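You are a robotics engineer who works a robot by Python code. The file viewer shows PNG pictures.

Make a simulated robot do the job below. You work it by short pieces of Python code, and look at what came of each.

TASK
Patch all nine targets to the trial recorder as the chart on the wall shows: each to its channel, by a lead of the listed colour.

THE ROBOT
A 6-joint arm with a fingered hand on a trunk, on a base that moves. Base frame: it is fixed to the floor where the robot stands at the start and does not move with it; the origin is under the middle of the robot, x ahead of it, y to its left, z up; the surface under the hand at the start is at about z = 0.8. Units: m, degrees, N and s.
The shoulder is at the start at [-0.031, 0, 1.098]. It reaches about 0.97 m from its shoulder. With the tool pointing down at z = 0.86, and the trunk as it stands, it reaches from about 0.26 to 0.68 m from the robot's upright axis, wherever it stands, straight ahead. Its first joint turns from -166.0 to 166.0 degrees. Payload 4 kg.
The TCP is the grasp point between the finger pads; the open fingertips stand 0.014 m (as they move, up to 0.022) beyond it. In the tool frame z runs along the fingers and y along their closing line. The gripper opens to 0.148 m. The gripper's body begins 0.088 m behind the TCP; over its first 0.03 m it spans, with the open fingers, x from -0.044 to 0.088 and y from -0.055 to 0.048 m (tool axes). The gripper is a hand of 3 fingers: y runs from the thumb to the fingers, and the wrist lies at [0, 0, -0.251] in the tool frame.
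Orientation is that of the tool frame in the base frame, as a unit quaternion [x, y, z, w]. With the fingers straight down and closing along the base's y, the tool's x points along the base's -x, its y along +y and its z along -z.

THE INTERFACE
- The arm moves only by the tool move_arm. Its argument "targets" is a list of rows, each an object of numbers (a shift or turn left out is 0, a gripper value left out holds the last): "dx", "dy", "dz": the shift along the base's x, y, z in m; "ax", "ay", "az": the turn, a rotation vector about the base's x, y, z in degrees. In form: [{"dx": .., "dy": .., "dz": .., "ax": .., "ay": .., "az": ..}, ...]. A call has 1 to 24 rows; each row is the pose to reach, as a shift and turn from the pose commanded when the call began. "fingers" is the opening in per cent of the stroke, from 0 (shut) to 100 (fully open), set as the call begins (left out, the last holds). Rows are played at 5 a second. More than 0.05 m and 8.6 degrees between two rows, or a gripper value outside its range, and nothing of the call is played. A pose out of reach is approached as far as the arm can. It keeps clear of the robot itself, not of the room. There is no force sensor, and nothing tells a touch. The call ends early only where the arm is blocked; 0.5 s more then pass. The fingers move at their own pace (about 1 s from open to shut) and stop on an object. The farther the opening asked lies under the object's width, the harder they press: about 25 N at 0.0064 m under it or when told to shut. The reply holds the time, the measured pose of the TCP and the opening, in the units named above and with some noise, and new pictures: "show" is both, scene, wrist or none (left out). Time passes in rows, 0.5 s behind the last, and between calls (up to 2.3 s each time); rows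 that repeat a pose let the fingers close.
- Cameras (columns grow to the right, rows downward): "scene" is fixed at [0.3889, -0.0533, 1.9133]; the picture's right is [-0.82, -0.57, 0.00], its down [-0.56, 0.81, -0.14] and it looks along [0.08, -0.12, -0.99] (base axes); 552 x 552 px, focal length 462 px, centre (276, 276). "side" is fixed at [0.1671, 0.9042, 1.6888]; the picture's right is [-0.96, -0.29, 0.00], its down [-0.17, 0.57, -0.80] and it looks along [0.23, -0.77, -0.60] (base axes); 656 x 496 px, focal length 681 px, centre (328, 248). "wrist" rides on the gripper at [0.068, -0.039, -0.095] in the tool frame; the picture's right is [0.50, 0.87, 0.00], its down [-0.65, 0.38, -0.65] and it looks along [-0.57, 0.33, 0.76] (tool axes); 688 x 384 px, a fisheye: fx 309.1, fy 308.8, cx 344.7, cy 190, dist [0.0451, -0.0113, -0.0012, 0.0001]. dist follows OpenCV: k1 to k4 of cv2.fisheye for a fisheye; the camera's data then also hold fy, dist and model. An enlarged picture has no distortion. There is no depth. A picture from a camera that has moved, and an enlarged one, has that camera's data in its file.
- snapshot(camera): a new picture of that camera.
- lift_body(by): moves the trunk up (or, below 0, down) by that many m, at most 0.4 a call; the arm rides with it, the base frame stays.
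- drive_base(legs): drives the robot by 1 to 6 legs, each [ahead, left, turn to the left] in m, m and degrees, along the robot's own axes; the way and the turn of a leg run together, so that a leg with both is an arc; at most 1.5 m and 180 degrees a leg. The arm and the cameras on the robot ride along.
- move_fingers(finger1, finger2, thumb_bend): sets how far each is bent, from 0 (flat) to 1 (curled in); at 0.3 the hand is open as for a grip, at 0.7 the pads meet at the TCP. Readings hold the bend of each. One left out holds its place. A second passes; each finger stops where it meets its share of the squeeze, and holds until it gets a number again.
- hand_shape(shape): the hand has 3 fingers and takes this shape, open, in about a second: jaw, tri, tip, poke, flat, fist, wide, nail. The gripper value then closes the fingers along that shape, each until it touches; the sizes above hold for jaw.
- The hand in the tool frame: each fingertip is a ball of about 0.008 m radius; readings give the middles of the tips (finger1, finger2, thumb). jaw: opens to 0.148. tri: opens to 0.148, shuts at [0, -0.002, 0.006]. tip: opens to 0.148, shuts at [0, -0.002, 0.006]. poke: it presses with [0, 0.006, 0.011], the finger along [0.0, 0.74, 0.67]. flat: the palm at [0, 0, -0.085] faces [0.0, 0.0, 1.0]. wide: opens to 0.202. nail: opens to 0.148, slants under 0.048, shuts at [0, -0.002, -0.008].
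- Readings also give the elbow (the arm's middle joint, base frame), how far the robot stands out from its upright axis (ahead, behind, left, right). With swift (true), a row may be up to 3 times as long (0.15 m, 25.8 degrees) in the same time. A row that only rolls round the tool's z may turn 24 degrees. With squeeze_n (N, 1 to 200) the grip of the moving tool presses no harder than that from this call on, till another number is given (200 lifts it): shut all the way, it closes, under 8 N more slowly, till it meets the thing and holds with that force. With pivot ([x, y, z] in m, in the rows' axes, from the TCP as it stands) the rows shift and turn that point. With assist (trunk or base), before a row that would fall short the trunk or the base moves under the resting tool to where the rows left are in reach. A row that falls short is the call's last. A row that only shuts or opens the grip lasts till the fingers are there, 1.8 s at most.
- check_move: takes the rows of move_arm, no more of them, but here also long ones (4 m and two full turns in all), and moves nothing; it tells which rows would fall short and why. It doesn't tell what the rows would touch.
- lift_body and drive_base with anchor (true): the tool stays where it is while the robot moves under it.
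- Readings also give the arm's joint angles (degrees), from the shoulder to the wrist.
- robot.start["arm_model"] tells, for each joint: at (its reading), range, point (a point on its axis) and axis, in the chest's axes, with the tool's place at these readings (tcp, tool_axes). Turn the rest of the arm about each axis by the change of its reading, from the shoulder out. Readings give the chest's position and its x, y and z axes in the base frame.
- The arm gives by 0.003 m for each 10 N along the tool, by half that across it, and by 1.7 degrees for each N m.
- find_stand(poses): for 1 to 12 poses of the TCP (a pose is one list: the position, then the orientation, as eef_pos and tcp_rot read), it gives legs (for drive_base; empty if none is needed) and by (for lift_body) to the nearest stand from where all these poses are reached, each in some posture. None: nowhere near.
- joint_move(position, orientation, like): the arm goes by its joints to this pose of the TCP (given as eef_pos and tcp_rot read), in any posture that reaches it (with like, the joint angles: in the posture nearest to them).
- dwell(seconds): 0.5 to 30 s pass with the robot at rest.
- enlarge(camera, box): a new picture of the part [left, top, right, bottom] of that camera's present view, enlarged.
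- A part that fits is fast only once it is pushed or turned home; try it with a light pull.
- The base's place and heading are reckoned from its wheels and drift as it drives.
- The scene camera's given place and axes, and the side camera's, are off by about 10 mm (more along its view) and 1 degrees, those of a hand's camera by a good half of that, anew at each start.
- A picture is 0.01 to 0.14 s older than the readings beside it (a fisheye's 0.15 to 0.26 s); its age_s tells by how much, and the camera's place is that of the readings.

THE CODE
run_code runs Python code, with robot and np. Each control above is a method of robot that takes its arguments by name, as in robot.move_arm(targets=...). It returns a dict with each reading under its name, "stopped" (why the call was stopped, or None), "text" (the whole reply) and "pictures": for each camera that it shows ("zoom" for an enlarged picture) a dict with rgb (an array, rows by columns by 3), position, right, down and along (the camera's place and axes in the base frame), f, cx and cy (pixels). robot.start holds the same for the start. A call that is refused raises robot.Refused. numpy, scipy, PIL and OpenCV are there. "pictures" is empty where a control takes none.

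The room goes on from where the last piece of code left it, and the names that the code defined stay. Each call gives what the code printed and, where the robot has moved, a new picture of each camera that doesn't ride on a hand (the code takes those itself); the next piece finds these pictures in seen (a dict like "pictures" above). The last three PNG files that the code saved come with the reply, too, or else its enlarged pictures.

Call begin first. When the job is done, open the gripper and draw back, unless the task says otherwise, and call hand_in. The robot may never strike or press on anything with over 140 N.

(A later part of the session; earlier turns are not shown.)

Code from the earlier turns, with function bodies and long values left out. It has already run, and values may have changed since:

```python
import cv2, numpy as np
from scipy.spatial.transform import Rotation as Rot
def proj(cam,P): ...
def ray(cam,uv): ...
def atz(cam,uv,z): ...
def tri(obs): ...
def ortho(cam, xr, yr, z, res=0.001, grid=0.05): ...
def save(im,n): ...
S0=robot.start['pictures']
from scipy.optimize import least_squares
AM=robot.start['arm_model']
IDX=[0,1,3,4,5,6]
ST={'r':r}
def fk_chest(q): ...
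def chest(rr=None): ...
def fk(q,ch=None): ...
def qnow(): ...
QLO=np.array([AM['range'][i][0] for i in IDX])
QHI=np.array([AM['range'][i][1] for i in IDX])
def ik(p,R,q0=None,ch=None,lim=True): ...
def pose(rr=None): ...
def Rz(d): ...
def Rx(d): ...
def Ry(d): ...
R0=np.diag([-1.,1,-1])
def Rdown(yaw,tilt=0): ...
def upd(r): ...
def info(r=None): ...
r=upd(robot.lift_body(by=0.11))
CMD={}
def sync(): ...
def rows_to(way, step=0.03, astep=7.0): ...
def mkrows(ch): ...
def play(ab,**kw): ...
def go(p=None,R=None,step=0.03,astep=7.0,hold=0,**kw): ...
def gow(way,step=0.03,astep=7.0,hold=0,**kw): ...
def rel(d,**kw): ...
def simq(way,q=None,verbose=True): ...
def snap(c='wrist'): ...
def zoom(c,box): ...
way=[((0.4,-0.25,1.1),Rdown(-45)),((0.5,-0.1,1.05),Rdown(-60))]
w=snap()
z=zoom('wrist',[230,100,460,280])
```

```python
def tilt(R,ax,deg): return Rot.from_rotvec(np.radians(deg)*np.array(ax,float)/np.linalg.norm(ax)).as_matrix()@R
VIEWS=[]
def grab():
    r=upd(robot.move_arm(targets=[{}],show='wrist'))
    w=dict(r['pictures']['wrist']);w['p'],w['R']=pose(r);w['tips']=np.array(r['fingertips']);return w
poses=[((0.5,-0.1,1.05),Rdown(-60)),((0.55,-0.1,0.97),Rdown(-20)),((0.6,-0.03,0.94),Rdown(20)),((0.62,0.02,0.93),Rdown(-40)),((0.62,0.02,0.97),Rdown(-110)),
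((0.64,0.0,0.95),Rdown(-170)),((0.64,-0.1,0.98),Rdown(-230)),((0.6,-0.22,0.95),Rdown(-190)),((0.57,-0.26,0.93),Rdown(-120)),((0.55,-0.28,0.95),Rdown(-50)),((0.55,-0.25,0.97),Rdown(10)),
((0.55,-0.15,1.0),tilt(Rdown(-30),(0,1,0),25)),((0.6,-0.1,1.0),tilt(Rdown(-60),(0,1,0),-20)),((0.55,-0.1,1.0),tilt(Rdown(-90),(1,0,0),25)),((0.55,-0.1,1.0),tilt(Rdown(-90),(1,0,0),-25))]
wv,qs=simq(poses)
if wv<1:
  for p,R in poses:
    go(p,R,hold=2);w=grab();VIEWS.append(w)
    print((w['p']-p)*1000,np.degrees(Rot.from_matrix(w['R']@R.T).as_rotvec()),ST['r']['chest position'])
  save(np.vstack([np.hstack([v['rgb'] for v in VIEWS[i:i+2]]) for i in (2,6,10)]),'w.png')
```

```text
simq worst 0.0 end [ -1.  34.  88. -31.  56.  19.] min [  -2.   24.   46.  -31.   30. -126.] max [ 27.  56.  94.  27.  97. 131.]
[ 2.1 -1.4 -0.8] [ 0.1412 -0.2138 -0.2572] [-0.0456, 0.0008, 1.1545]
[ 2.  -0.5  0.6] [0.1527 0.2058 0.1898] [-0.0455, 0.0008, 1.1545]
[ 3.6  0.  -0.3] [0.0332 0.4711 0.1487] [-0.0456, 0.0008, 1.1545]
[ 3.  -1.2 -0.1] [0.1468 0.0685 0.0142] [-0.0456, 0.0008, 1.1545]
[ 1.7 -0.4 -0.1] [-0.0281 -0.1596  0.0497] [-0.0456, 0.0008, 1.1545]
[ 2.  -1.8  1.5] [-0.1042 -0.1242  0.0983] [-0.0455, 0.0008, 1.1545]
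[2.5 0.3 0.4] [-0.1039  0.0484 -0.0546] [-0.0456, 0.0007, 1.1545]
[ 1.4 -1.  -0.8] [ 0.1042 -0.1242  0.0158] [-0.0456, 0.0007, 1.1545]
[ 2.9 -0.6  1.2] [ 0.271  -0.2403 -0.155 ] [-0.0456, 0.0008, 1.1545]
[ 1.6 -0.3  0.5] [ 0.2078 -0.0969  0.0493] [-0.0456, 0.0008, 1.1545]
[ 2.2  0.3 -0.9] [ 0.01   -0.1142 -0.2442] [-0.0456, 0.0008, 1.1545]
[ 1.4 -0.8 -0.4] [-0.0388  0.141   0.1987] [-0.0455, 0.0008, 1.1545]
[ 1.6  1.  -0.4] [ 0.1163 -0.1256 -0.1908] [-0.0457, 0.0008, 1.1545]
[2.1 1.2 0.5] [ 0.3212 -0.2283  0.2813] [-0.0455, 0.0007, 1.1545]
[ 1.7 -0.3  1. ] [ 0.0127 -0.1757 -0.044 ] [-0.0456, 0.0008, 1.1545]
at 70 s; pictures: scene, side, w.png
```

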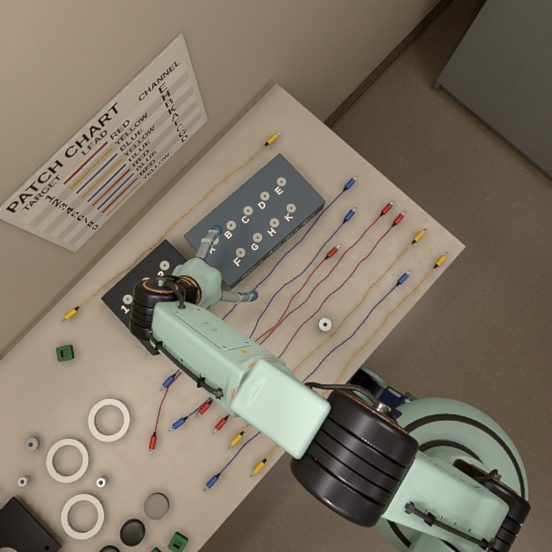

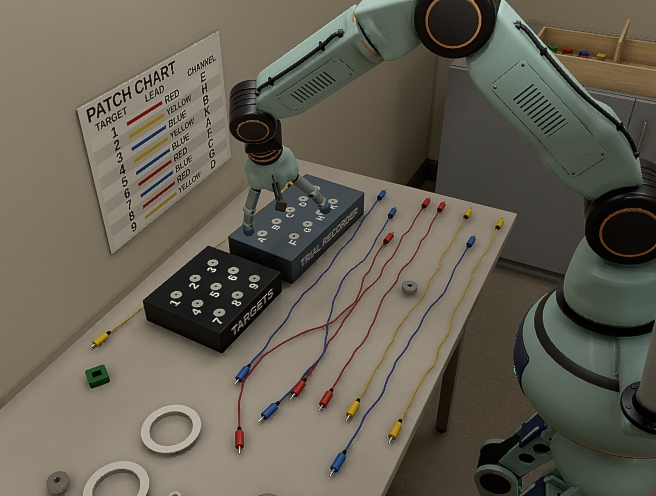

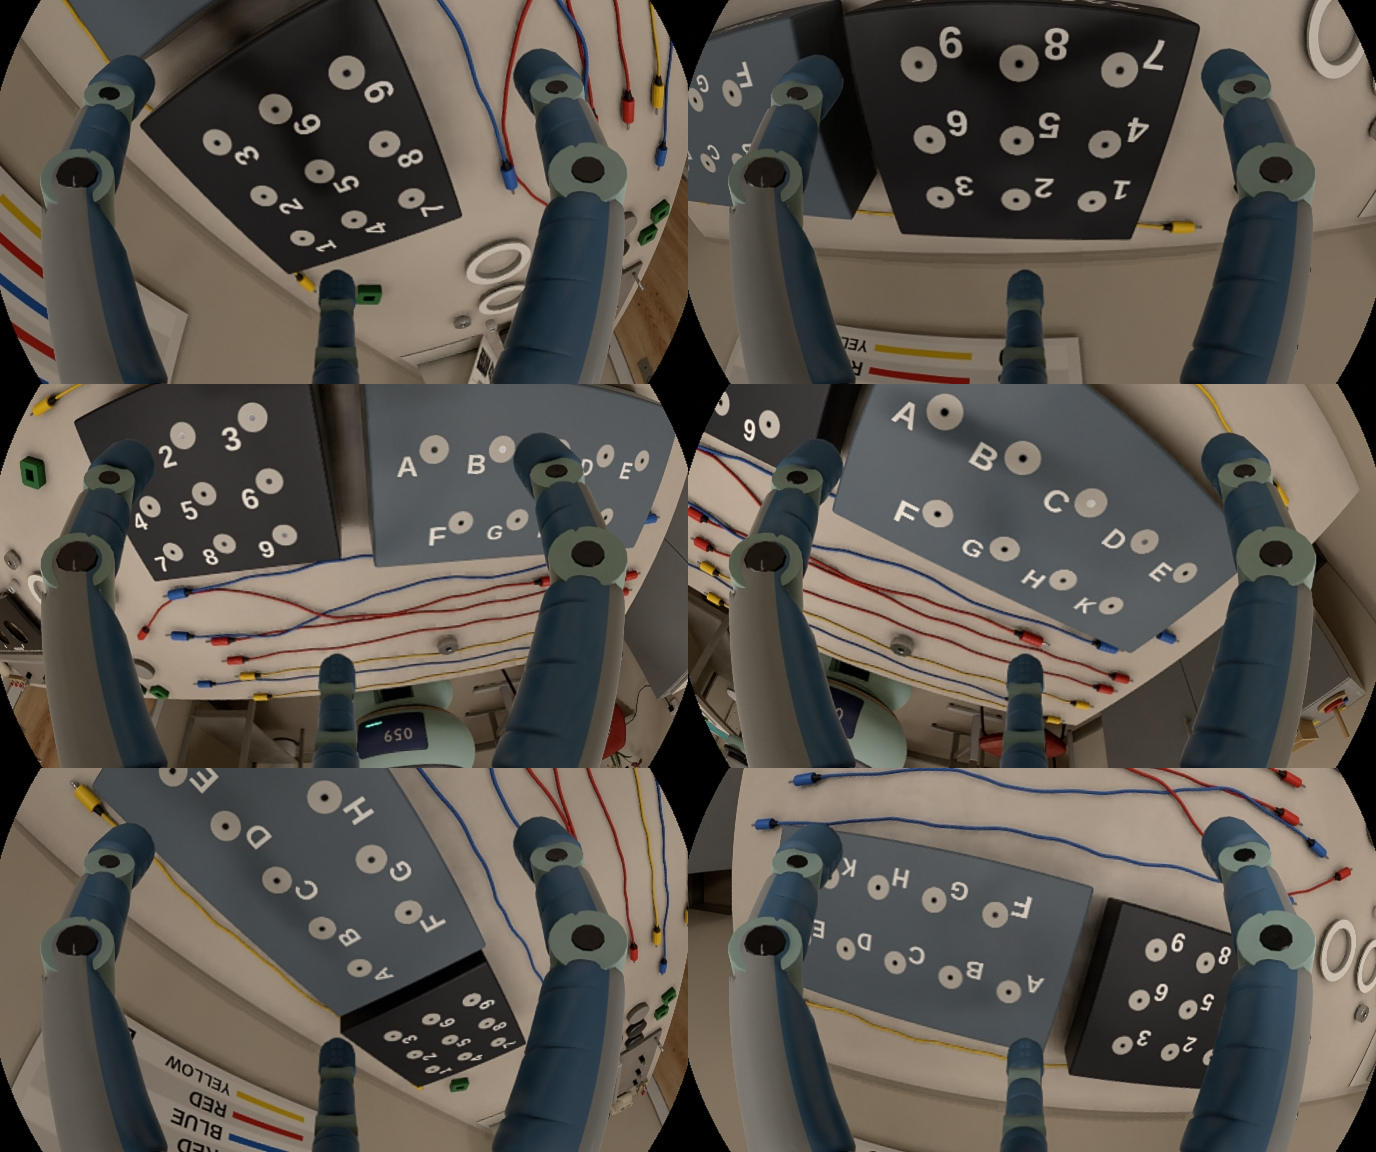

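```python
CMD['p']=CMD['p']+np.array([0.0021,-0.0004,0.0001])
m0=dict(F=(302,130),G=(257,142),H=(216,154),K=(182,165),A=(343,170),B=(300,180),C=(260,190),D=(224,198),E=(192,205))
m3={'9':(230,64),'8':(331,63),'7':(432,70),'6':(241,139),'5':(329,141),'4':(416,144),'3':(252,197),'2':(328,199),'1':(403,201)}
print(tri([(VIEWS[0],(440,88)),(VIEWS[3],(230,64)),(VIEWS[2],(346,73)),(VIEWS[6],(284,535-384))]))
print(tri([(VIEWS[0],m0['A']),(VIEWS[6],(434,449-384)),(VIEWS[7],(944-688,412-384)),(VIEWS[10],(359,968-768))]))
# nominal mount
ms=[(v['R'].T@(v['position']-v['p']),v['R'].T@np.c_[v['right'],v['down'],v['along']]) for v in VIEWS]
MP0=np.mean([m[0] for m in ms],0);MR0=Rot.from_matrix([m[1] for m in ms]).mean().as_matrix()
print(MP0,np.std([m[0] for m in ms],0));print(MR0)
def patch(cam,c,half=0.02,res=0.0002):
    g=np.arange(-half,half+1e-9,res);X,Y=np.meshgrid(g,g,indexing='ij')
    P=np.c_[c[0]+X.ravel(),c[1]+Y.ravel(),np.full(X.size,c[2])]
    uv=proj(cam,P).astype(np.float32)-PXO
    im=cv2.remap(np.ascontiguousarray(cam['rgb']),uv[:,0].reshape(X.shape),uv[:,1].reshape(X.shape),cv2.INTER_LINEAR)
    return im,g
PXO=0.5
def finddisc(cam,c,half=0.024,res=0.0003,rad=(0.009,0.013),dbg=False):
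    uv=proj(cam,c)[0];H,W=cam['rgb'].shape[:2]
    if not(5<uv[0]<W-5 and 5<uv[1]<H-5) or (np.array(c)-cam['position'])@cam['along']<0.02: return None
    im,g=patch(cam,c,half,res);gr=im[...,0].astype(np.float32)
    lo,hi=np.percentile(gr,30),np.percentile(gr,92)
    if hi-lo<25: return None
    m=(gr>(lo+hi)/2).astype(np.uint8)
    m=cv2.morphologyEx(m,cv2.MORPH_OPEN,np.ones((3,3),np.uint8))
    cs,_=cv2.findContours(m,cv2.RETR_EXTERNAL,cv2.CHAIN_APPROX_NONE);best=None
    for cc in cs:
        pts=cc[:,0,::-1].astype(float)
        if len(pts)<100: continue
        sel=np.ones(len(pts),bool)
        for it in range(6):
            A=np.c_[2*pts[sel],np.ones(sel.sum())];s=np.linalg.lstsq(A,(pts[sel]**2).sum(1),rcond=None)[0];rr=np.sqrt(s[2]+s[0]**2+s[1]**2)
            e=np.abs(np.hypot(*(pts-s[:2]).T)-rr);sel=e<max(2.0,np.percentile(e,70))
        if rad[0]<rr*res<rad[1] and (e<2.0).mean()>0.75:
            P=np.array([c[0]+g[0]+s[0]*res,c[1]+g[0]+s[1]*res,c[2]])
            if best is None or np.linalg.norm(P-c)<np.linalg.norm(best[0]-c): best=(P,rr*res)
    if best is None: return None
    return proj(cam,best[0])[0],best[0],best[1]
J={k:atz(VIEWS[0],v,0.848) for k,v in m0.items()};J.update({k:atz(VIEWS[3],v,0.848) for k,v in m3.items()})
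OBS=[]
for i,v in enumerate(VIEWS):
    n=0
    for k,c in J.items():
        f=finddisc(v,c)
        if f is not None: OBS.append((i,k,f[0],f[2]));n+=1
    print(i,n,end='; ')
```

```text
(array([ 0.5884, -0.0357,  0.8501]), [0.005112078667100425, 0.007110446258778027, 0.004904886381068882, 0.010694344797467748])
(array([ 0.6248, -0.1651,  0.8578]), [0.008246426472321305, 0.0038419182245079744, 0.009375591502257391, 0.004809457745722021])
[ 0.0676 -0.0392 -0.0933] [0.0014 0.001  0.0009]
[[ 0.4998 -0.6553 -0.5663]
 [ 0.8661  0.3787  0.3262]
 [ 0.0007 -0.6536  0.7568]]
0 15; 1 17; 2 9; 3 9; 4 12; 5 14; 6 11; 7 5; 8 7; 9 14; 10 16; 11 13; 12 8; 13 16; 14 11;
at 70 s; pictures: none, as the robot has not moved
```

```python
for i in range(4):
    w=grab();print(w['position'],w['along'],w['p'],ST['r']['joint angles'],ST['r']['clock'])
for i in range(3):
    w=snap();print(w['position'],w['along'])
print(CMD['p'])
names=sorted(J)
def camfix(v,x):
    # x: mount correction (3 shift, 3 rot) in camera axes
    C=np.c_[v['right'],v['down'],v['along']];U,_,Vt=np.linalg.svd(C);C=U@Vt
    c=dict(v);c['position']=v['position']+C@x[:3];C2=C@Rot.from_rotvec(x[3:6]).as_matrix()
    c['right'],c['down'],c['along']=C2.T;return c
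def camfrom(v,p,R,MP,MR):
    c=dict(v);c['position']=p+R@MP;c['right'],c['down'],c['along']=(R@MR).T;return c
for mode in ['given','cmd','meas']:
    if mode=='given': base=VIEWS
    elif mode=='cmd': base=[camfrom(v,np.array(p)+np.array([0.0021,-0.0004,0.0001]),R,MP0,MR0) for v,(p,R) in zip(VIEWS,poses)]
    else: base=[camfrom(v,v['p'],v['R'],MP0,MR0) for v in VIEWS]
    def f(x):
        P=dict(zip(names,x[6:].reshape(-1,3)));cs=[camfix(v,x) for v in base]
        return np.concatenate([proj(cs[i],P[k])[0]-uv for i,k,uv,_ in OBS])
    s=least_squares(f,np.r_[np.zeros(6),np.concatenate([J[k] for k in names])],loss='soft_l1',x_scale=0.001)
    print(mode,np.sqrt((s.fun**2).mean()),np.median(np.abs(s.fun)),s.x[:3]*1000,np.degrees(s.x[3:6]),s.x[6:].reshape(-1,3)[[0,8,9,13]].ravel())
```

```text
[0.5118 0.0014 1.0558] [ 0.3253 -0.8332 -0.4472] [ 0.5517 -0.1003  1.001 ] [-0.6, 34.6, 0.0, 87.6, -30.6, 56.2, 19.0] 69.8
[0.5118 0.0013 1.0558] [ 0.3252 -0.8331 -0.4473] [ 0.5517 -0.1004  1.001 ] [-0.6, 34.6, 0.0, 87.6, -30.6, 56.2, 19.0] 70.1
[0.5118 0.0014 1.0558] [ 0.3252 -0.8331 -0.4473] [ 0.5517 -0.1004  1.001 ] [-0.6, 34.6, 0.0, 87.6, -30.6, 56.2, 19.0] 70.4
[0.5118 0.0014 1.0558] [ 0.3252 -0.8331 -0.4474] [ 0.5517 -0.1004  1.001 ] [-0.6, 34.6, 0.0, 87.6, -30.6, 56.2, 19.0] 70.7
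[0.5118 0.0014 1.0558] [ 0.3252 -0.8331 -0.4474]
[0.5118 0.0014 1.0558] [ 0.3252 -0.8331 -0.4474]
[0.5118 0.0014 1.0558] [ 0.3252 -0.8331 -0.4474]
[ 0.5521 -0.1004  1.0001]
given 0.6037166914951243 0.3101801229858552 [ 3.1543 -0.0163  8.2419] [-0.3328  0.4239  0.5791] [ 0.7117  0.0528  0.8533  0.5891 -0.0338  0.8529  0.6232 -0.1659  0.8625  0.5701 -0.3664  0.8634]
cmd 0.5294290624823331 0.35664543048687847 [4.4815 0.796  8.6639] [-0.1219  0.2842  0.5258] [ 0.7133  0.0534  0.8518  0.5902 -0.0337  0.852   0.6246 -0.1661  0.8619  0.5713 -0.3679  0.8623]
meas 0.6476102337747047 0.43844272082026237 [3.8784 2.2112 6.5199] [-0.3694  0.3709  0.4796] [ 0.7123  0.0529  0.8565  0.5905 -0.0341  0.8562  0.6247 -0.1658  0.8657  0.5716 -0.3672  0.8661]
at 71 s; pictures: scene, side
```

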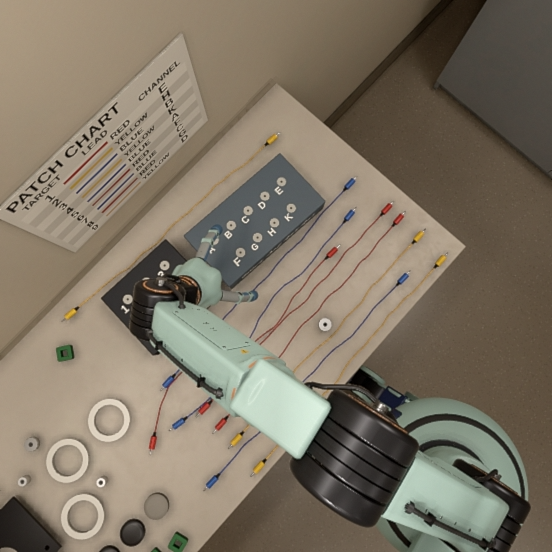

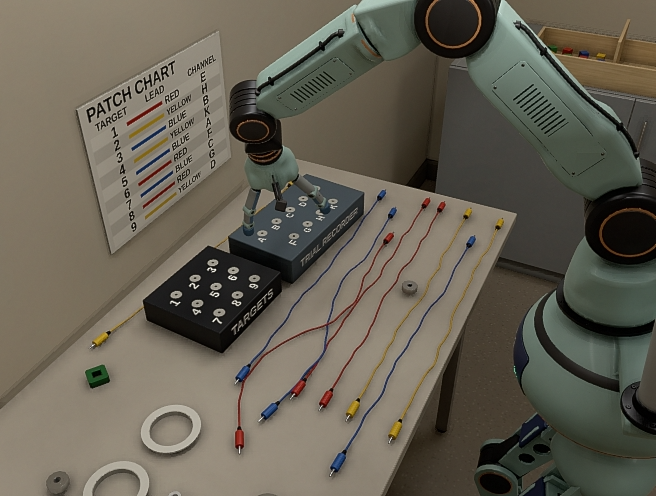

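```python
off=np.array([0.0021,-0.0004,0.0001])
def mount(x): return MP0+MR0@x[:3],MR0@Rot.from_rotvec(x[3:6]).as_matrix()
nv=len(VIEWS)
def unpack(x):
    P={k:np.r_[x[8+2*i:10+2*i],x[6] if k.isdigit() else x[7]] for i,k in enumerate(names)}
    MP,MR=mount(x);d=x[44:].reshape(nv,6)
    cs=[camfrom(v,np.array(p)+off+d[i,:3],Rot.from_rotvec(d[i,3:]).as_matrix()@R,MP,MR) for i,(v,(p,R)) in enumerate(zip(VIEWS,poses))]
    return P,cs,d
def f(x):
    P,cs,d=unpack(x)
    return np.concatenate([(proj(cs[i],P[k])[0]-uv)/0.15 for i,k,uv,_ in OBS]+[(d[:,:3]/0.0004).ravel(),(d[:,3:]/0.002).ravel()])
x0=np.r_[np.zeros(6),0.852,0.862,np.concatenate([J[k][:2] for k in names]),np.zeros(6*nv)]
for it in range(2):
    s=least_squares(f,x0,loss='soft_l1',x_scale=0.001);x0=s.x
    J,cs,d=unpack(s.x);print(len(OBS),np.sqrt((s.fun[:2*len(OBS)]**2).mean())*0.15,s.x[:3]*1000,np.degrees(s.x[3:6]),s.x[6:8],d.std(0)*1000)
    OBS=[]
    for i,v in enumerate(cs):
        for k,c in J.items():
            ff=finddisc(v,c)
            if ff is not None and np.linalg.norm(ff[1]-c)<0.002: OBS.append((i,k,ff[0],ff[2]))
print('disc radius',np.median([o[3] for o in OBS]))
MP,MR=mount(s.x);print(MP);print(MR)
for k in names: print(k,J[k])
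CV=cs
W0={k:VIEWS[0][k] for k in ['f','fy','cx','cy','dist','model']}
toolcam=camfrom(VIEWS[0],np.zeros(3),np.eye(3),MP,MR)
im=VIEWS[0]['rgb'].copy();im=cv2.resize(im,None,fx=2,fy=2,interpolation=cv2.INTER_CUBIC)
T=np.mean([v['tips'] for v in VIEWS],0);print(T)
for t in T:
    uv=proj(toolcam,t)[0]*2;rr=0.008/np.linalg.norm(t-MP)*309*2
    cv2.circle(im,(int(uv[0]),int(uv[1])),int(rr),(0,255,0),1)
save(im,'w.png')
```

```text
177 0.05485437066734044 [3.8141 1.5769 7.7591] [-0.1683  0.4276  0.6017] [0.8537 0.8637] [0.2136 0.2938 0.3454 2.0299 1.553  2.5767]
192 0.06245187894530793 [3.8097 1.6656 7.7529] [-0.1546  0.4305  0.5996] [0.8538 0.8637] [0.2146 0.2776 0.3539 2.0292 1.6958 2.6091]
disc radius 0.010489057209870022
[ 0.0641 -0.0328 -0.0885]
[[ 0.4972 -0.659  -0.5644]
 [ 0.8676  0.3687  0.3338]
 [-0.0119 -0.6556  0.755 ]]
1 [0.7132 0.0531 0.8538]
2 [ 0.7005 -0.0017  0.8538]
3 [ 0.688  -0.0563  0.8538]
4 [0.6642 0.0643 0.8538]
5 [0.6516 0.0096 0.8538]
6 [ 0.6391 -0.0451  0.8538]
7 [0.6154 0.0756 0.8538]
8 [0.6028 0.0209 0.8538]
9 [ 0.5903 -0.0338  0.8538]
A [ 0.6246 -0.166   0.8637]
B [ 0.6113 -0.2164  0.8637]
C [ 0.598  -0.2668  0.8637]
D [ 0.5847 -0.3172  0.8637]
E [ 0.5715 -0.3676  0.8637]
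F [ 0.5579 -0.1753  0.8637]
G [ 0.5446 -0.2258  0.8637]
H [ 0.5313 -0.2761  0.8637]
K [ 0.518  -0.3265  0.8637]
[[ 0.0713  0.0415  0.0062]
 [-0.0709  0.0408  0.0067]
 [ 0.0006 -0.0811  0.0066]]
at 71 s; pictures: w.png
```

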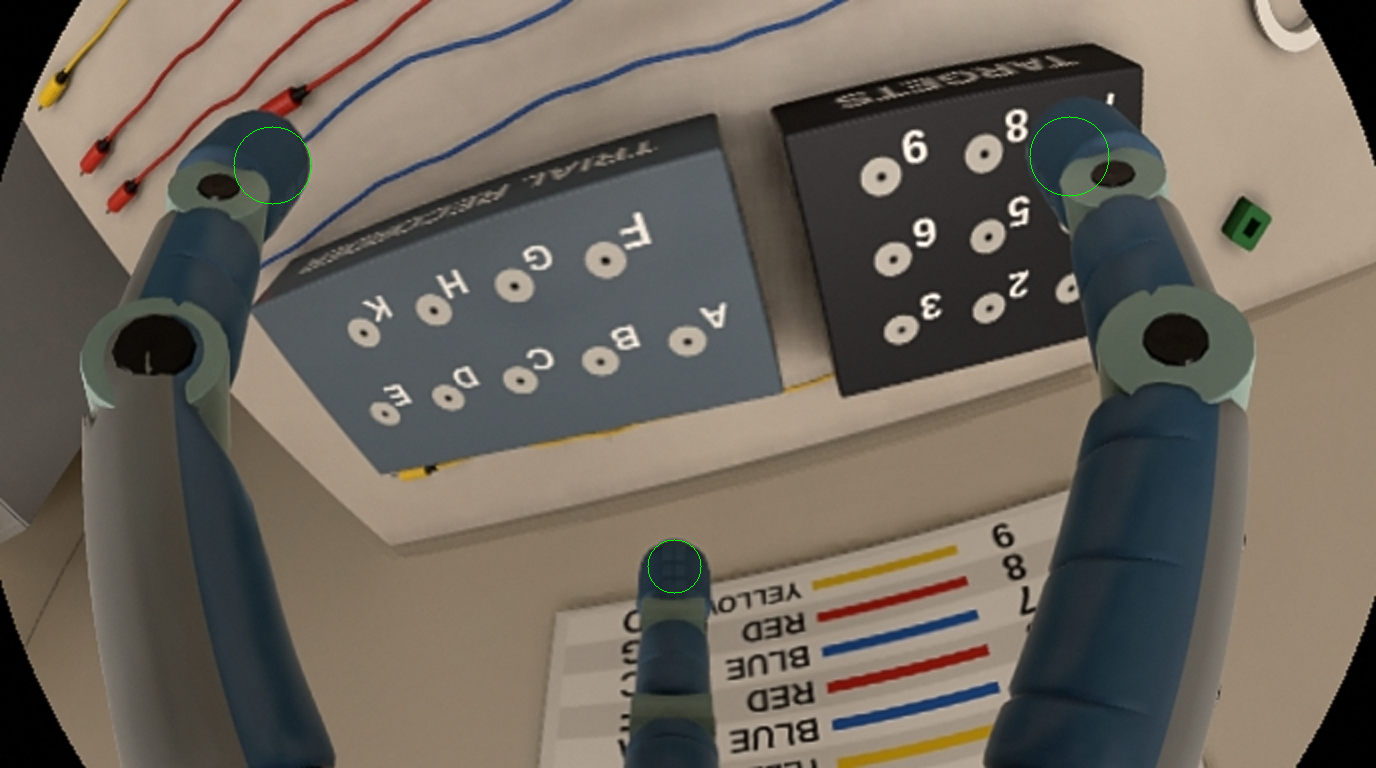

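```python
import pickle
def tool(): return CMD['p'].copy(),CMD['R'].copy()
def wsnap():
    w=snap('wrist');p,R=tool();c=camfrom(w,p,R,MP,MR);c['p'],c['R']=p,R;return c
def wzoom(box):
    z=zoom('wrist',box);p,R=tool()
    # zoom keeps the camera's axes
    c=camfrom(z,p,R,MP,MR);c['p'],c['R']=p,R;c['raw']=np.c_[z['right'],z['down'],z['along']];return c
def wzoom_at(P,half=60):
    p,R=tool();uv=proj(camfrom(W0,p,R,MP,MR),P)[0]
    u=np.clip(uv[0],half,688-half);v=np.clip(uv[1],half,384-half)
    return wzoom([u-half,v-half,u+half,v+half])
def setcmd(): pass
way=[((0.45,0.1,1.0),Rdown(-40)),((0.40,0.2,0.88),Rdown(-30))]
simq(way);gow(way,hold=2)
A1=wsnap();Z1=wzoom_at((0.387,0.175,0.81),70);print(Z1['raw'],np.c_[Z1['right'],Z1['down'],Z1['along']],Z1['f'],Z1['cx'],Z1['cy'])
go((0.42,0.19,0.88),Rdown(-170),hold=2)
A2=wsnap();Z2=wzoom_at((0.387,0.175,0.81),70);print(Z2['raw'],Z2['f'],Z2['cx'],Z2['cy'])
save(np.vstack([A1['rgb'],A2['rgb']]),'w.png');save(np.hstack([Z1['rgb'],Z2['rgb']]),'z.png')
SC=[zoom('scene',[180,140,340,300]),zoom('side',[220,160,380,290]),zoom('side',[135,235,295,355])]
```

```text
simq worst 0.0 end [-26.  34. 113.  -5.  28. -30.] min [-26.  21.  93. -27.  28. -36.] max [ -2.  34. 113.  -2.  52.  11.]
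[[-0.0011  0.7573  0.6531]
 [ 1.      0.      0.0017]
 [ 0.0013  0.6531 -0.7573]] [[ 0.0032  0.7551  0.6556]
 [ 0.9999 -0.0102  0.0069]
 [ 0.0119  0.6556 -0.755 ]] 1234.0 612.6 848.2
[[ 0.6435 -0.5807 -0.4988]
 [-0.7654 -0.4881 -0.4194]
 [ 0.0001  0.6516 -0.7585]] 1433.8 463.7 534.8
at 79 s; pictures: scene, side, w.png, z.png
```

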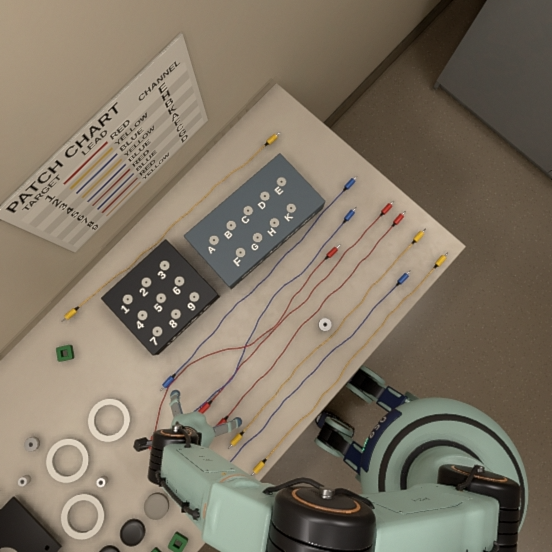

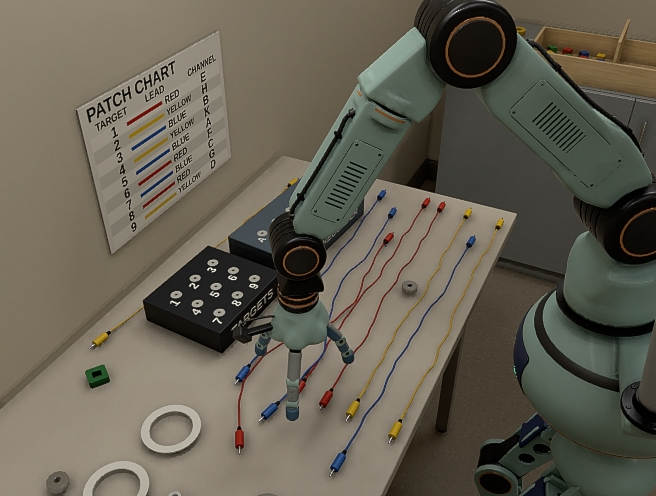

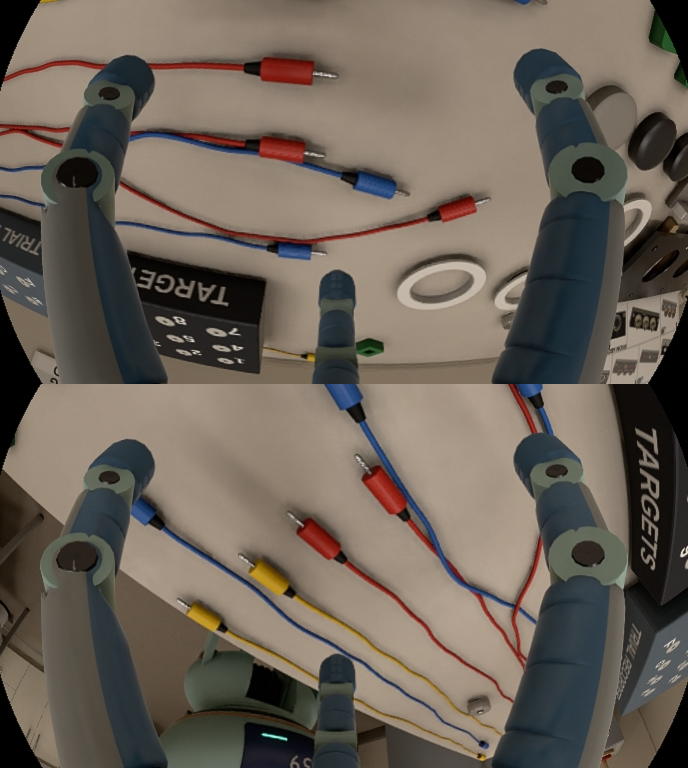

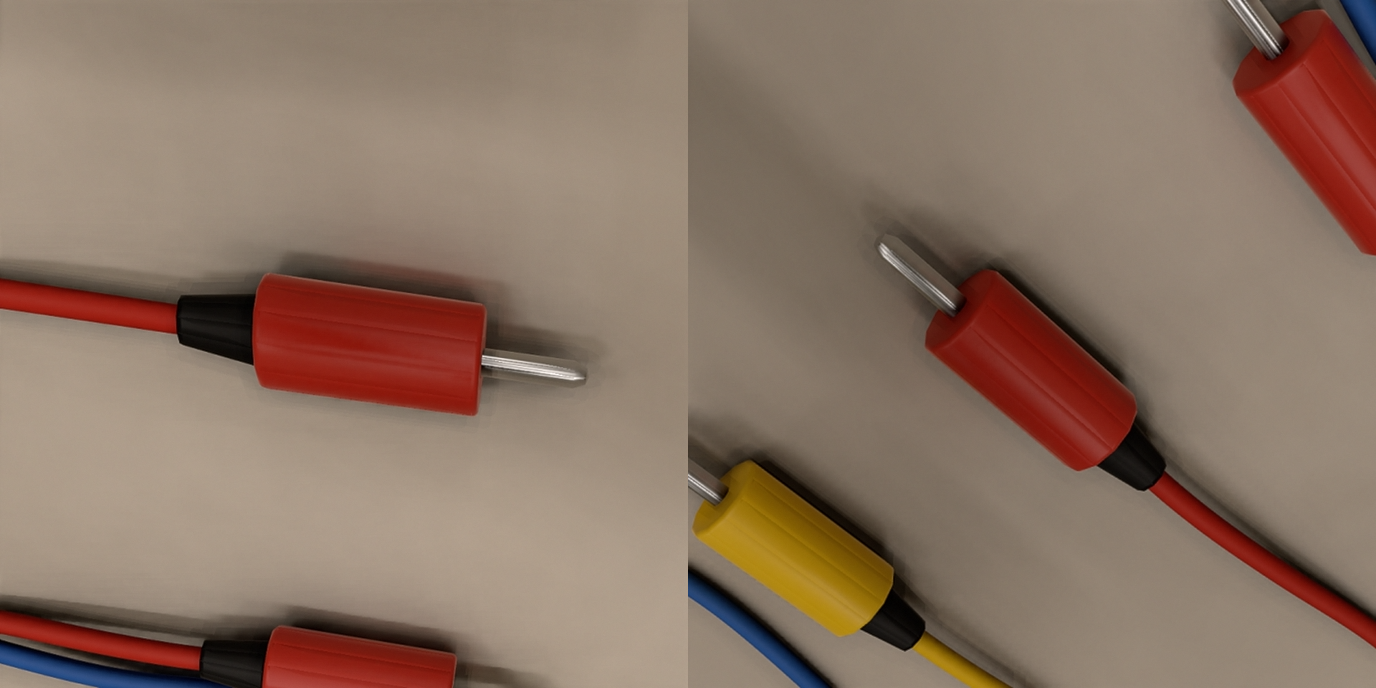

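```python
tip,e=tri([(Z1,(586,377)),(Z2,(880-688,237))]);print('tip',tip,e)
rl,e=tri([(Z1,(178,318)),(Z2,(1156-688,480))]);print('relief end',rl,e)
fr,e=tri([(Z1,(484,359)),(Z2,(956-688,308))]);print('front',fr,e)
a=(tip-rl);print(np.linalg.norm(a),a/np.linalg.norm(a),np.linalg.norm(tip-fr))
o=ortho(Z1,(tip[0]-0.025,tip[0]+0.015),(tip[1]-0.07,tip[1]+0.01),(tip[2]+rl[2])/2,0.0001,0.005);save(o,'o.png')
def wid(cam,u1,u2,P):
    return np.arccos(ray(cam,u1)@ray(cam,u2))*np.linalg.norm(P-cam['position'])
print('body',wid(Z1,(377,288),(365,402),(tip+rl)/2),'pin',wid(Z1,(530,355),(527,381),tip),'cable',wid(Z1,(120,296),(116,325),rl))
# fixed cameras
FIX={}
for nm,cams in [('scene',[S0['scene'],SC[0]]),('side',[S0['side'],SC[1],SC[2]])]:
    x=np.zeros(6)
    if nm=='scene': man=[(S0['scene'],(127.5,299.5),'1'),(S0['scene'],(194,297.5),'9'),(S0['scene'],(281.5,182),'E'),(S0['scene'],(214,240.5),'A')]
    else: man=[(S0['side'],(176,295),'1'),(S0['side'],(254,279),'9'),(S0['side'],(315,188),'E'),(S0['side'],(262,233),'A')]
    ob=[(c,np.array(uv),k) for c,uv,k in man]
    for it in range(3):
        def f(x): return np.concatenate([(proj(camfix(c,x),J[k])[0]-uv)/c['f']/0.0002 for c,uv,k in ob]+[x[:3]/np.array([0.01,0.01,0.02]),x[3:]/0.017])
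        x=least_squares(f,x,x_scale=0.01,loss='soft_l1').x
        ob=[]
        for c in cams:
            for k in names:
                ff=finddisc(camfix(c,x),J[k])
                if ff is not None: ob.append((c,ff[0],k))
    print(nm,len(ob),x[:3]*1000,np.degrees(x[3:]),np.sqrt((f(x)[:-6]**2).mean()))
    FIX[nm]=x
def fsnap(nm): return camfix(snap(nm),FIX[nm])
def fzoom(nm,box): return camfix(zoom(nm,box),FIX[nm])
def fzoom_at(nm,P,half=55):
    uv=proj(camfix(S0[nm],FIX[nm]),P)[0];H,W=S0[nm]['rgb'].shape[:2];hv=half*H/W
    u=np.clip(uv[0],half,W-half);v=np.clip(uv[1],hv,H-hv)
    return fzoom(nm,[u-half,v-hv,u+half,v+hv])
sc=camfix(S0['scene'],FIX['scene']);sd=camfix(S0['side'],FIX['side'])
print(proj(sc,tip),proj(sd,tip))
save(ortho(sc,(0.1,0.95),(-0.65,0.55),tip[2],0.001,0.05),'top.png')
```

```text
tip [0.3873 0.2012 0.807 ] [0.0007039405820824812, 0.0007039405820824718]
relief end [0.3796 0.1497 0.8074] [0.001076622831183951, 0.00107662283118398]
front [0.3849 0.188  0.8072] [0.0008065241297526594, 0.0008065241297526679]
0.05204597072724183 [ 0.1483  0.9889 -0.0074] 0.01340706450835561
body 0.013696931689495827 pin 0.0031761923963379395 cable 0.0034283544710055993
scene 27 [-1.0813  9.1771 12.6703] [-0.1668  0.6025  1.4273] 0.2220302223613529
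side 28 [ 5.8499 -1.476  -0.956 ] [0.1047 0.1404 0.0626] 0.20883354246209718
[[212.5504 433.628 ]] [[318.6514 410.1997]]
at 79 s; pictures: o.png, top.png
```

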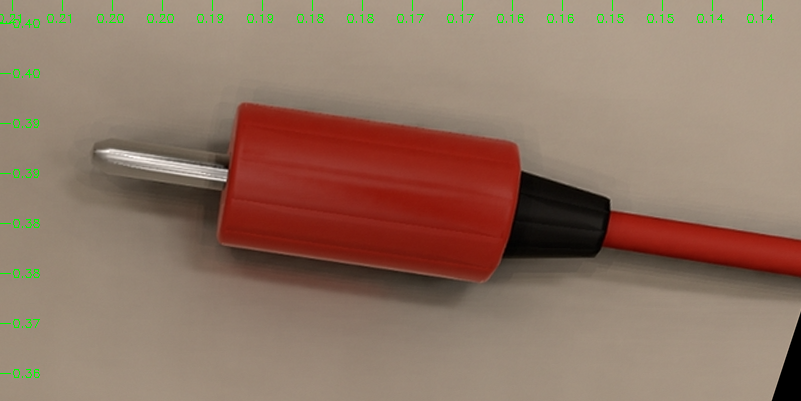

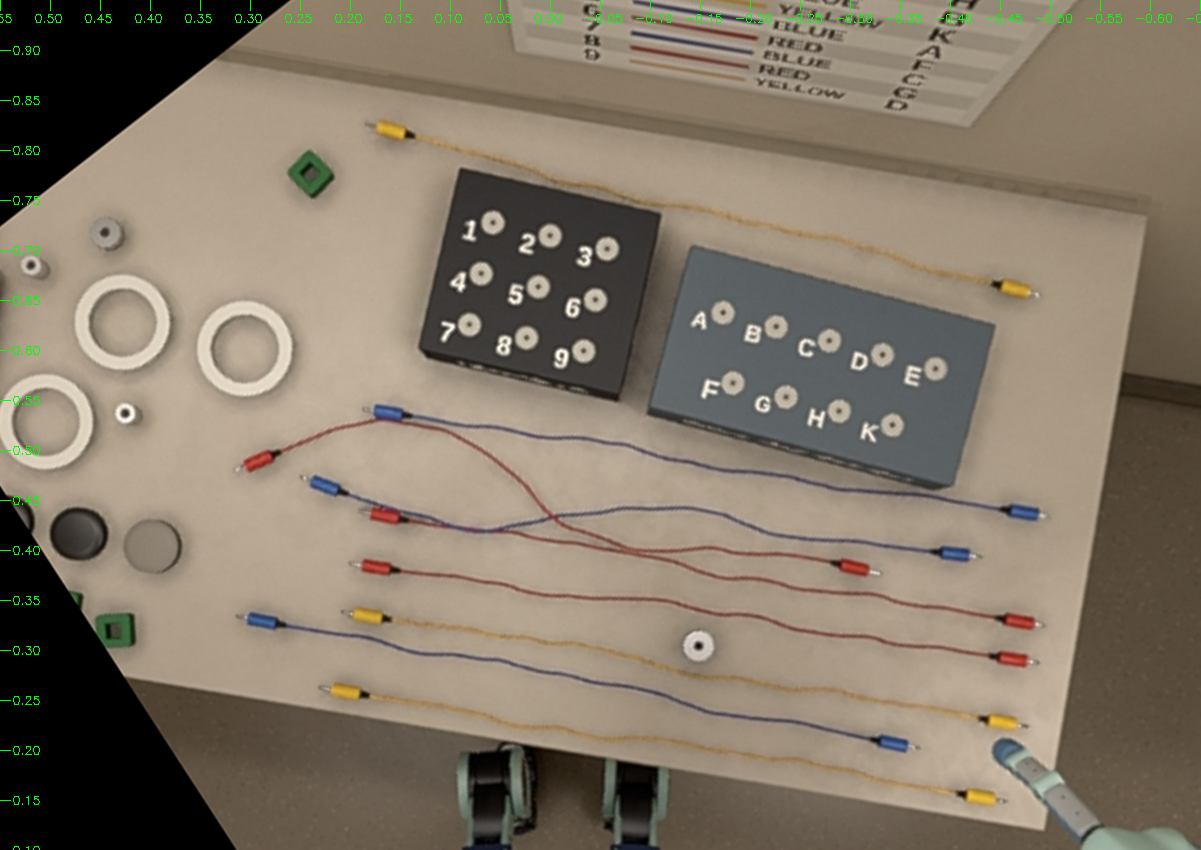

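```python
go((0.42,0.25,0.95),Rdown(-170),hold=1)
a=fzoom('scene',[300,350,480,530]);b=fzoom('side',[440,270,640,420]);save(np.hstack([a['rgb'][:496],b['rgb']]),'z.png');TA,TB=a,b
c=fzoom('scene',[215,290,305,380]);d=fzoom('side',[290,270,400,353]);save(np.hstack([c['rgb'][:496],d['rgb']]),'z2.png')
```

```text
at 80 s; pictures: scene, side, z.png, z2.png
```

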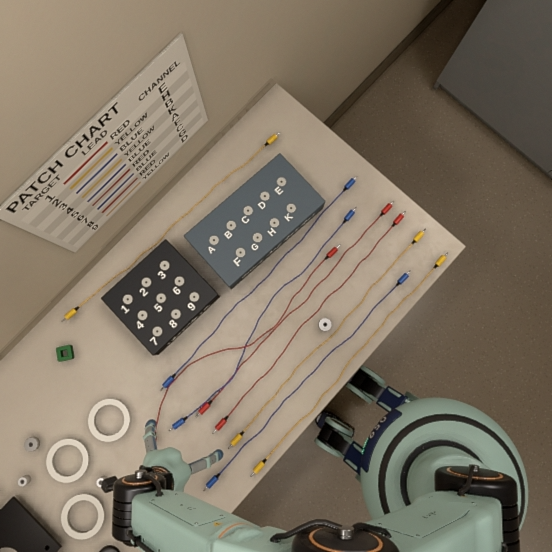

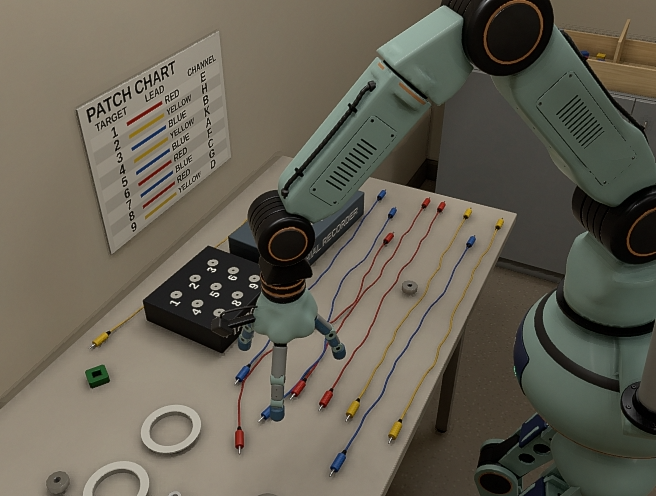

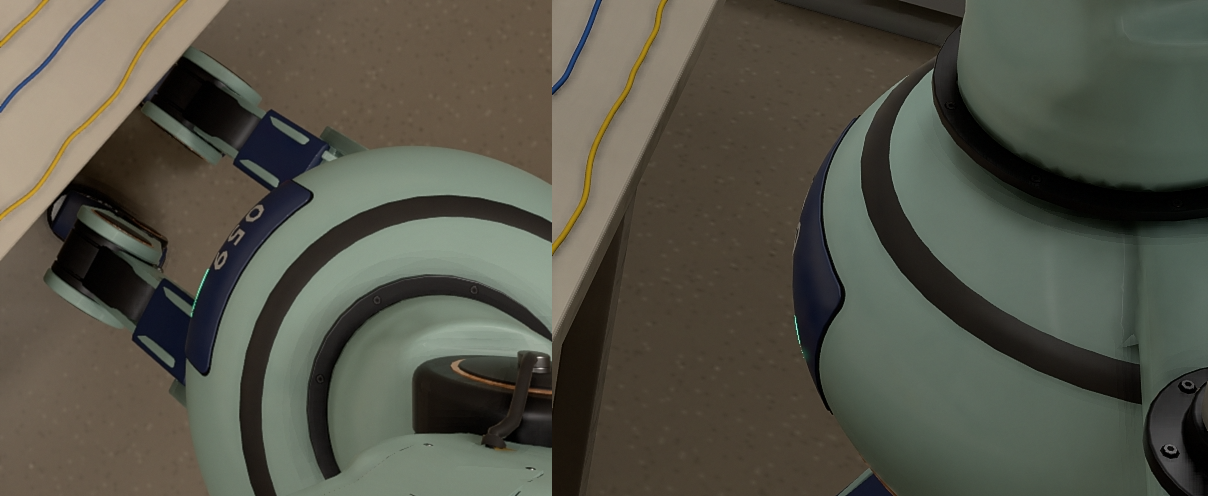

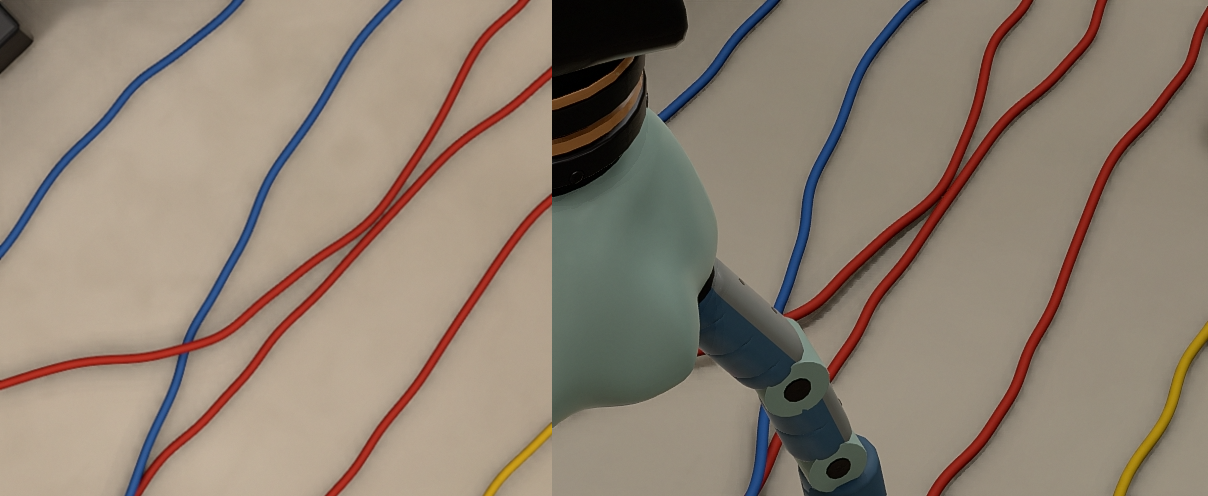

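```python
print(tri([(TA,(208,269)),(TB,(244,316))]),tri([(TA,(193,315)),(TB,(253,358))]))
print(tri([(TA,(205,374)),(TB,(291,295))]))
print('edge',atz(TA,(228,0),0.8),atz(TA,(0,260),0.8))
print('knee',tri([(sc,(322,427)),(sd,(490,478))]))
```

```text
(array([0.0878, 0.0151, 0.8144]), [0.00016152604095886347, 0.00016152604095889228]) (array([0.0814, 0.0485, 0.8189]), [9.833613482658143e-05, 9.833613482654595e-05])
(array([0.0736, 0.0705, 0.8895]), [0.0006795877902032423, 0.0006795877902031454])
edge [ 0.1752 -0.1619  0.8   ] [0.2179 0.0955 0.8   ]
knee (array([0.1141, 0.0722, 0.5571]), [0.02627094534556723, 0.026270945345567252])
at 80 s; pictures: none, as the robot has not moved
```

```python
DR={'R':np.eye(3),'t':np.zeros(3)}
def pose(rr=None):
    rr=rr or ST['r'];return DR['R']@np.array(rr['eef_pos'])+DR['t'],DR['R']@Rot.from_quat(rr['tcp_rot']).as_matrix()
def chest(rr=None):
    rr=rr or ST['r'];return DR['R']@np.array(rr['chest position'])+DR['t'],DR['R']@np.array(rr['chest axes']).T
def mkrows(ch):
    rows=[]
    for p,R in ch:
        d=DR['R'].T@(p-CMD['p']);a=DR['R'].T@np.degrees(Rot.from_matrix(R@CMD['R'].T).as_rotvec())
        rows.append(dict(dx=float(d[0]),dy=float(d[1]),dz=float(d[2]),ax=float(a[0]),ay=float(a[1]),az=float(a[2])))
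    return rows
USED=set()
def localize(w=None,sp=0.01,sa=0.02,verbose=True):
    w=w or wsnap();p,R=w['p'],w['R'];x=np.zeros(6)
    for it in range(2):
        c=camfrom(w,p+x[:3],Rot.from_rotvec(x[3:]).as_matrix()@R,MP,MR);ob=[]
        for k in names:
            if k in USED: continue
            ff=finddisc(c,J[k],rad=(0.0098,0.0112))
            if ff is not None and (it==0 or np.linalg.norm(ff[1]-J[k])<0.0015): ob.append((k,ff[0]))
        if not ob: 
            print('no jacks');return None
        def f(x):
            c=camfrom(w,p+x[:3],Rot.from_rotvec(x[3:]).as_matrix()@R,MP,MR)
            return np.r_[np.concatenate([(proj(c,J[k])[0]-uv)/0.15 for k,uv in ob]),x[:3]/sp,x[3:]/sa]
        s=least_squares(f,x,x_scale=0.001,loss='soft_l1');x=s.x
    if verbose: print('loc',''.join(k for k,_ in ob),'rms %.2f'%(np.sqrt((s.fun[:-6]**2).mean())*0.15),x[:3]*1000,np.degrees(x[3:]))
    return p+x[:3],Rot.from_rotvec(x[3:]).as_matrix()@R,len(ob)
go((0.5,-0.08,1.0),Rdown(-45),hold=2)
localize()
r=upd(robot.drive_base(legs=[[0.065,0,0]]));info();print(r['text'])
sync();upd(robot.move_arm(targets=[{},{}]));print(pose()[0]-CMD['p'])
L=localize()
```

```text
loc 123456789ABCDEFGH rms 0.04 [-0.3698 -0.0253 -0.3246] [0.313  0.055  0.2138]
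{'clock': 86.0, 'eef_pos': [0.5642, -0.081, 0.9995], 'tcp_rot': [0.381, 0.924, 0.003, -0.002], 'joint angles': [9.2, 26.9, 0.0, 97.7, 1.6, 49.8, -55.3], 'chest position': [0.0193, 0.0002, 1.1549], 'robot x, y, heading': [0.065, 0.0022, -0.2], 'stands out': [0.589, 0.26, 0.352, 0.26], 'trunk travel left (down, up)': [-0.298, 0.019]}
clock: 86.0
eef_pos: [0.5642, -0.081, 0.9995]
tcp_rot: [0.381, 0.924, 0.003, -0.002]
width: 0.147
shape: jaw
bend: [0.3, 0.3, 0.31]
fingertips: [[0.0713, 0.0415, 0.0062], [-0.0709, 0.0408, 0.0067], [0.0006, -0.0811, 0.0066]]
joint angles: [9.2, 26.9, 0.0, 97.7, 1.6, 49.8, -55.3]
elbow: [0.2808, -0.0324, 1.4448]
trunk travel left (down, up): [-0.298, 0.019]
robot x, y, heading: [0.065, 0.0022, -0.2]
stands out: [0.589, 0.26, 0.352, 0.26]
chest position: [0.0193, 0.0002, 1.1549]
chest axes: [[0.9948, -0.0002, -0.1016], [0.0002, 1.0, 0.0], [0.1016, 0.0, 0.9948]]
[0.     0.0017 0.0013]
loc 12345689ABCFG rms 0.04 [0.7028 1.3578 0.3158] [-0.241  -0.0694 -0.0798]
at 86 s; pictures: scene, side
```

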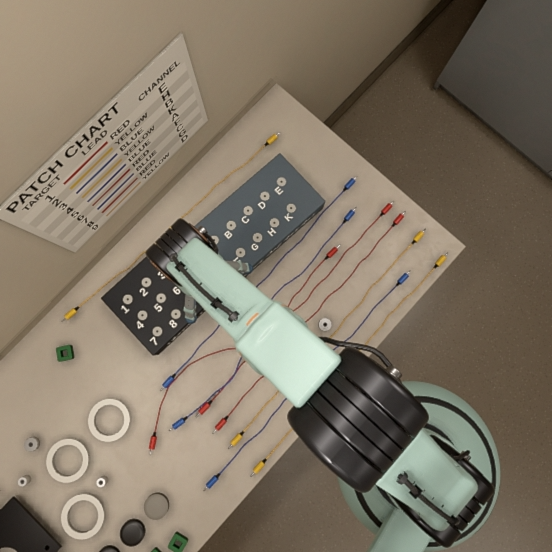

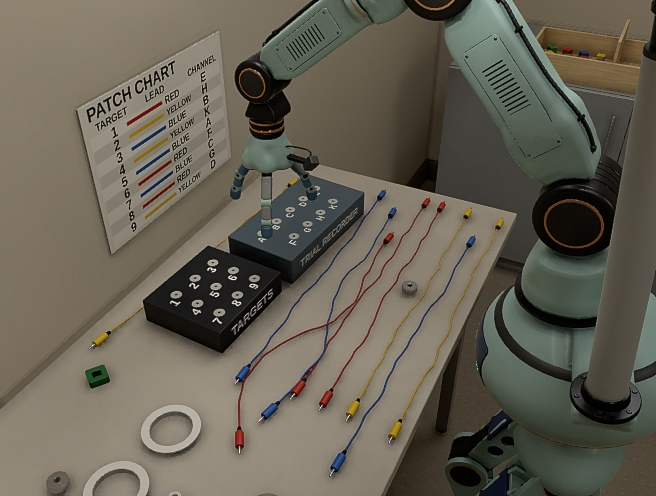

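```python
def recal(plist):
    ds=[];rs=[];rp=[]
    for p,R in plist:
        go(p,R,hold=1);L=localize()
        if L is None or L[2]<3: continue
        ds.append(L[0]-CMD['p']);rs.append(Rot.from_matrix(L[1]@CMD['R'].T).as_rotvec());rp.append(pose()[0]-CMD['p'])
    d=np.mean(ds,0);a=np.mean(rs,0);print('mean',d*1000,np.degrees(a),'reported',np.mean(rp,0)*1000)
    CMD['p']=CMD['p']+d;CMD['R']=Rot.from_rotvec(a).as_matrix()@CMD['R']
recal([((0.6,-0.05,0.96),Rdown(-20)),((0.62,-0.1,0.96),Rdown(-90)),((0.62,-0.05,0.96),Rdown(-150))])
go((0.48,0.2,0.95),Rdown(-150))
ims=[]
for b in [0.4,0.5,0.6,0.65,0.7,0.75,0.8,0.9,1.0]:
    r=upd(robot.move_fingers(finger1=0.3,finger2=0.3,thumb_bend=b));print(b,r['bend'],r['fingertips'][2])
    if b in (0.7,0.8,1.0): ims.append(wsnap()['rgb'])
r=upd(robot.move_fingers(thumb_bend=0.3))
for b in [0.5,0.55,0.6,0.65,0.7]:
    r=upd(robot.move_fingers(finger1=b,finger2=b));print(b,r['bend'],r['fingertips'][:2])
ims.append(wsnap()['rgb'])
save(np.vstack([np.hstack(ims[:2]),np.hstack(ims[2:])]),'w.png')
```

```text
loc 123456789AC rms 0.03 [ 0.5497  2.3756 -0.206 ] [-0.055  -0.0504 -0.2938]
loc 236ABCDEFGHK rms 0.04 [0.2615 3.1515 0.1454] [0.0344 0.1615 2.3278]
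loc 369ABCDFGHK rms 0.06 [0.1978 1.3942 0.3076] [0.0454 0.1865 0.6021]
mean [0.3363 2.3071 0.0823] [0.0083 0.0992 0.8787] reported [ 0.3667  2.3667 -0.0667]
0.4 [0.3, 0.3, 0.34] [0.0004, -0.0698, 0.0057]
0.5 [0.3, 0.3, 0.44] [-0.0001, -0.0415, 0.0049]
0.6 [0.3, 0.3, 0.6] [0.0, -0.0253, 0.0052]
0.65 [0.3, 0.3, 0.65] [0.0002, -0.0166, 0.0065]
0.7 [0.3, 0.3, 0.7] [0.0, -0.008, 0.0056]
0.75 [0.3, 0.3, 0.76] [-0.0004, 0.0006, 0.0013]
0.8 [0.3, 0.3, 0.8] [-0.0007, 0.0091, -0.0066]
0.9 [0.3, 0.3, 0.96] [-0.0003, 0.021, -0.0219]
1.0 [0.3, 0.3, 1.0] [0.0002, 0.0283, -0.0413]
0.5 [0.46, 0.45, 0.31] [[0.0452, 0.0261, 0.0076], [-0.0466, 0.0261, 0.0085]]
0.55 [0.55, 0.55, 0.3] [[0.0318, 0.0174, 0.0063], [-0.0313, 0.0183, 0.0069]]
0.6 [0.6, 0.6, 0.3] [[0.0234, 0.0145, 0.0059], [-0.023, 0.0131, 0.0059]]
0.65 [0.65, 0.65, 0.3] [[0.0153, 0.0086, 0.0056], [-0.0148, 0.0092, 0.0063]]
0.7 [0.69, 0.7, 0.31] [[0.0078, 0.0039, 0.007], [-0.0076, 0.0043, 0.0065]]
at 111 s; pictures: scene, side, w.png
```

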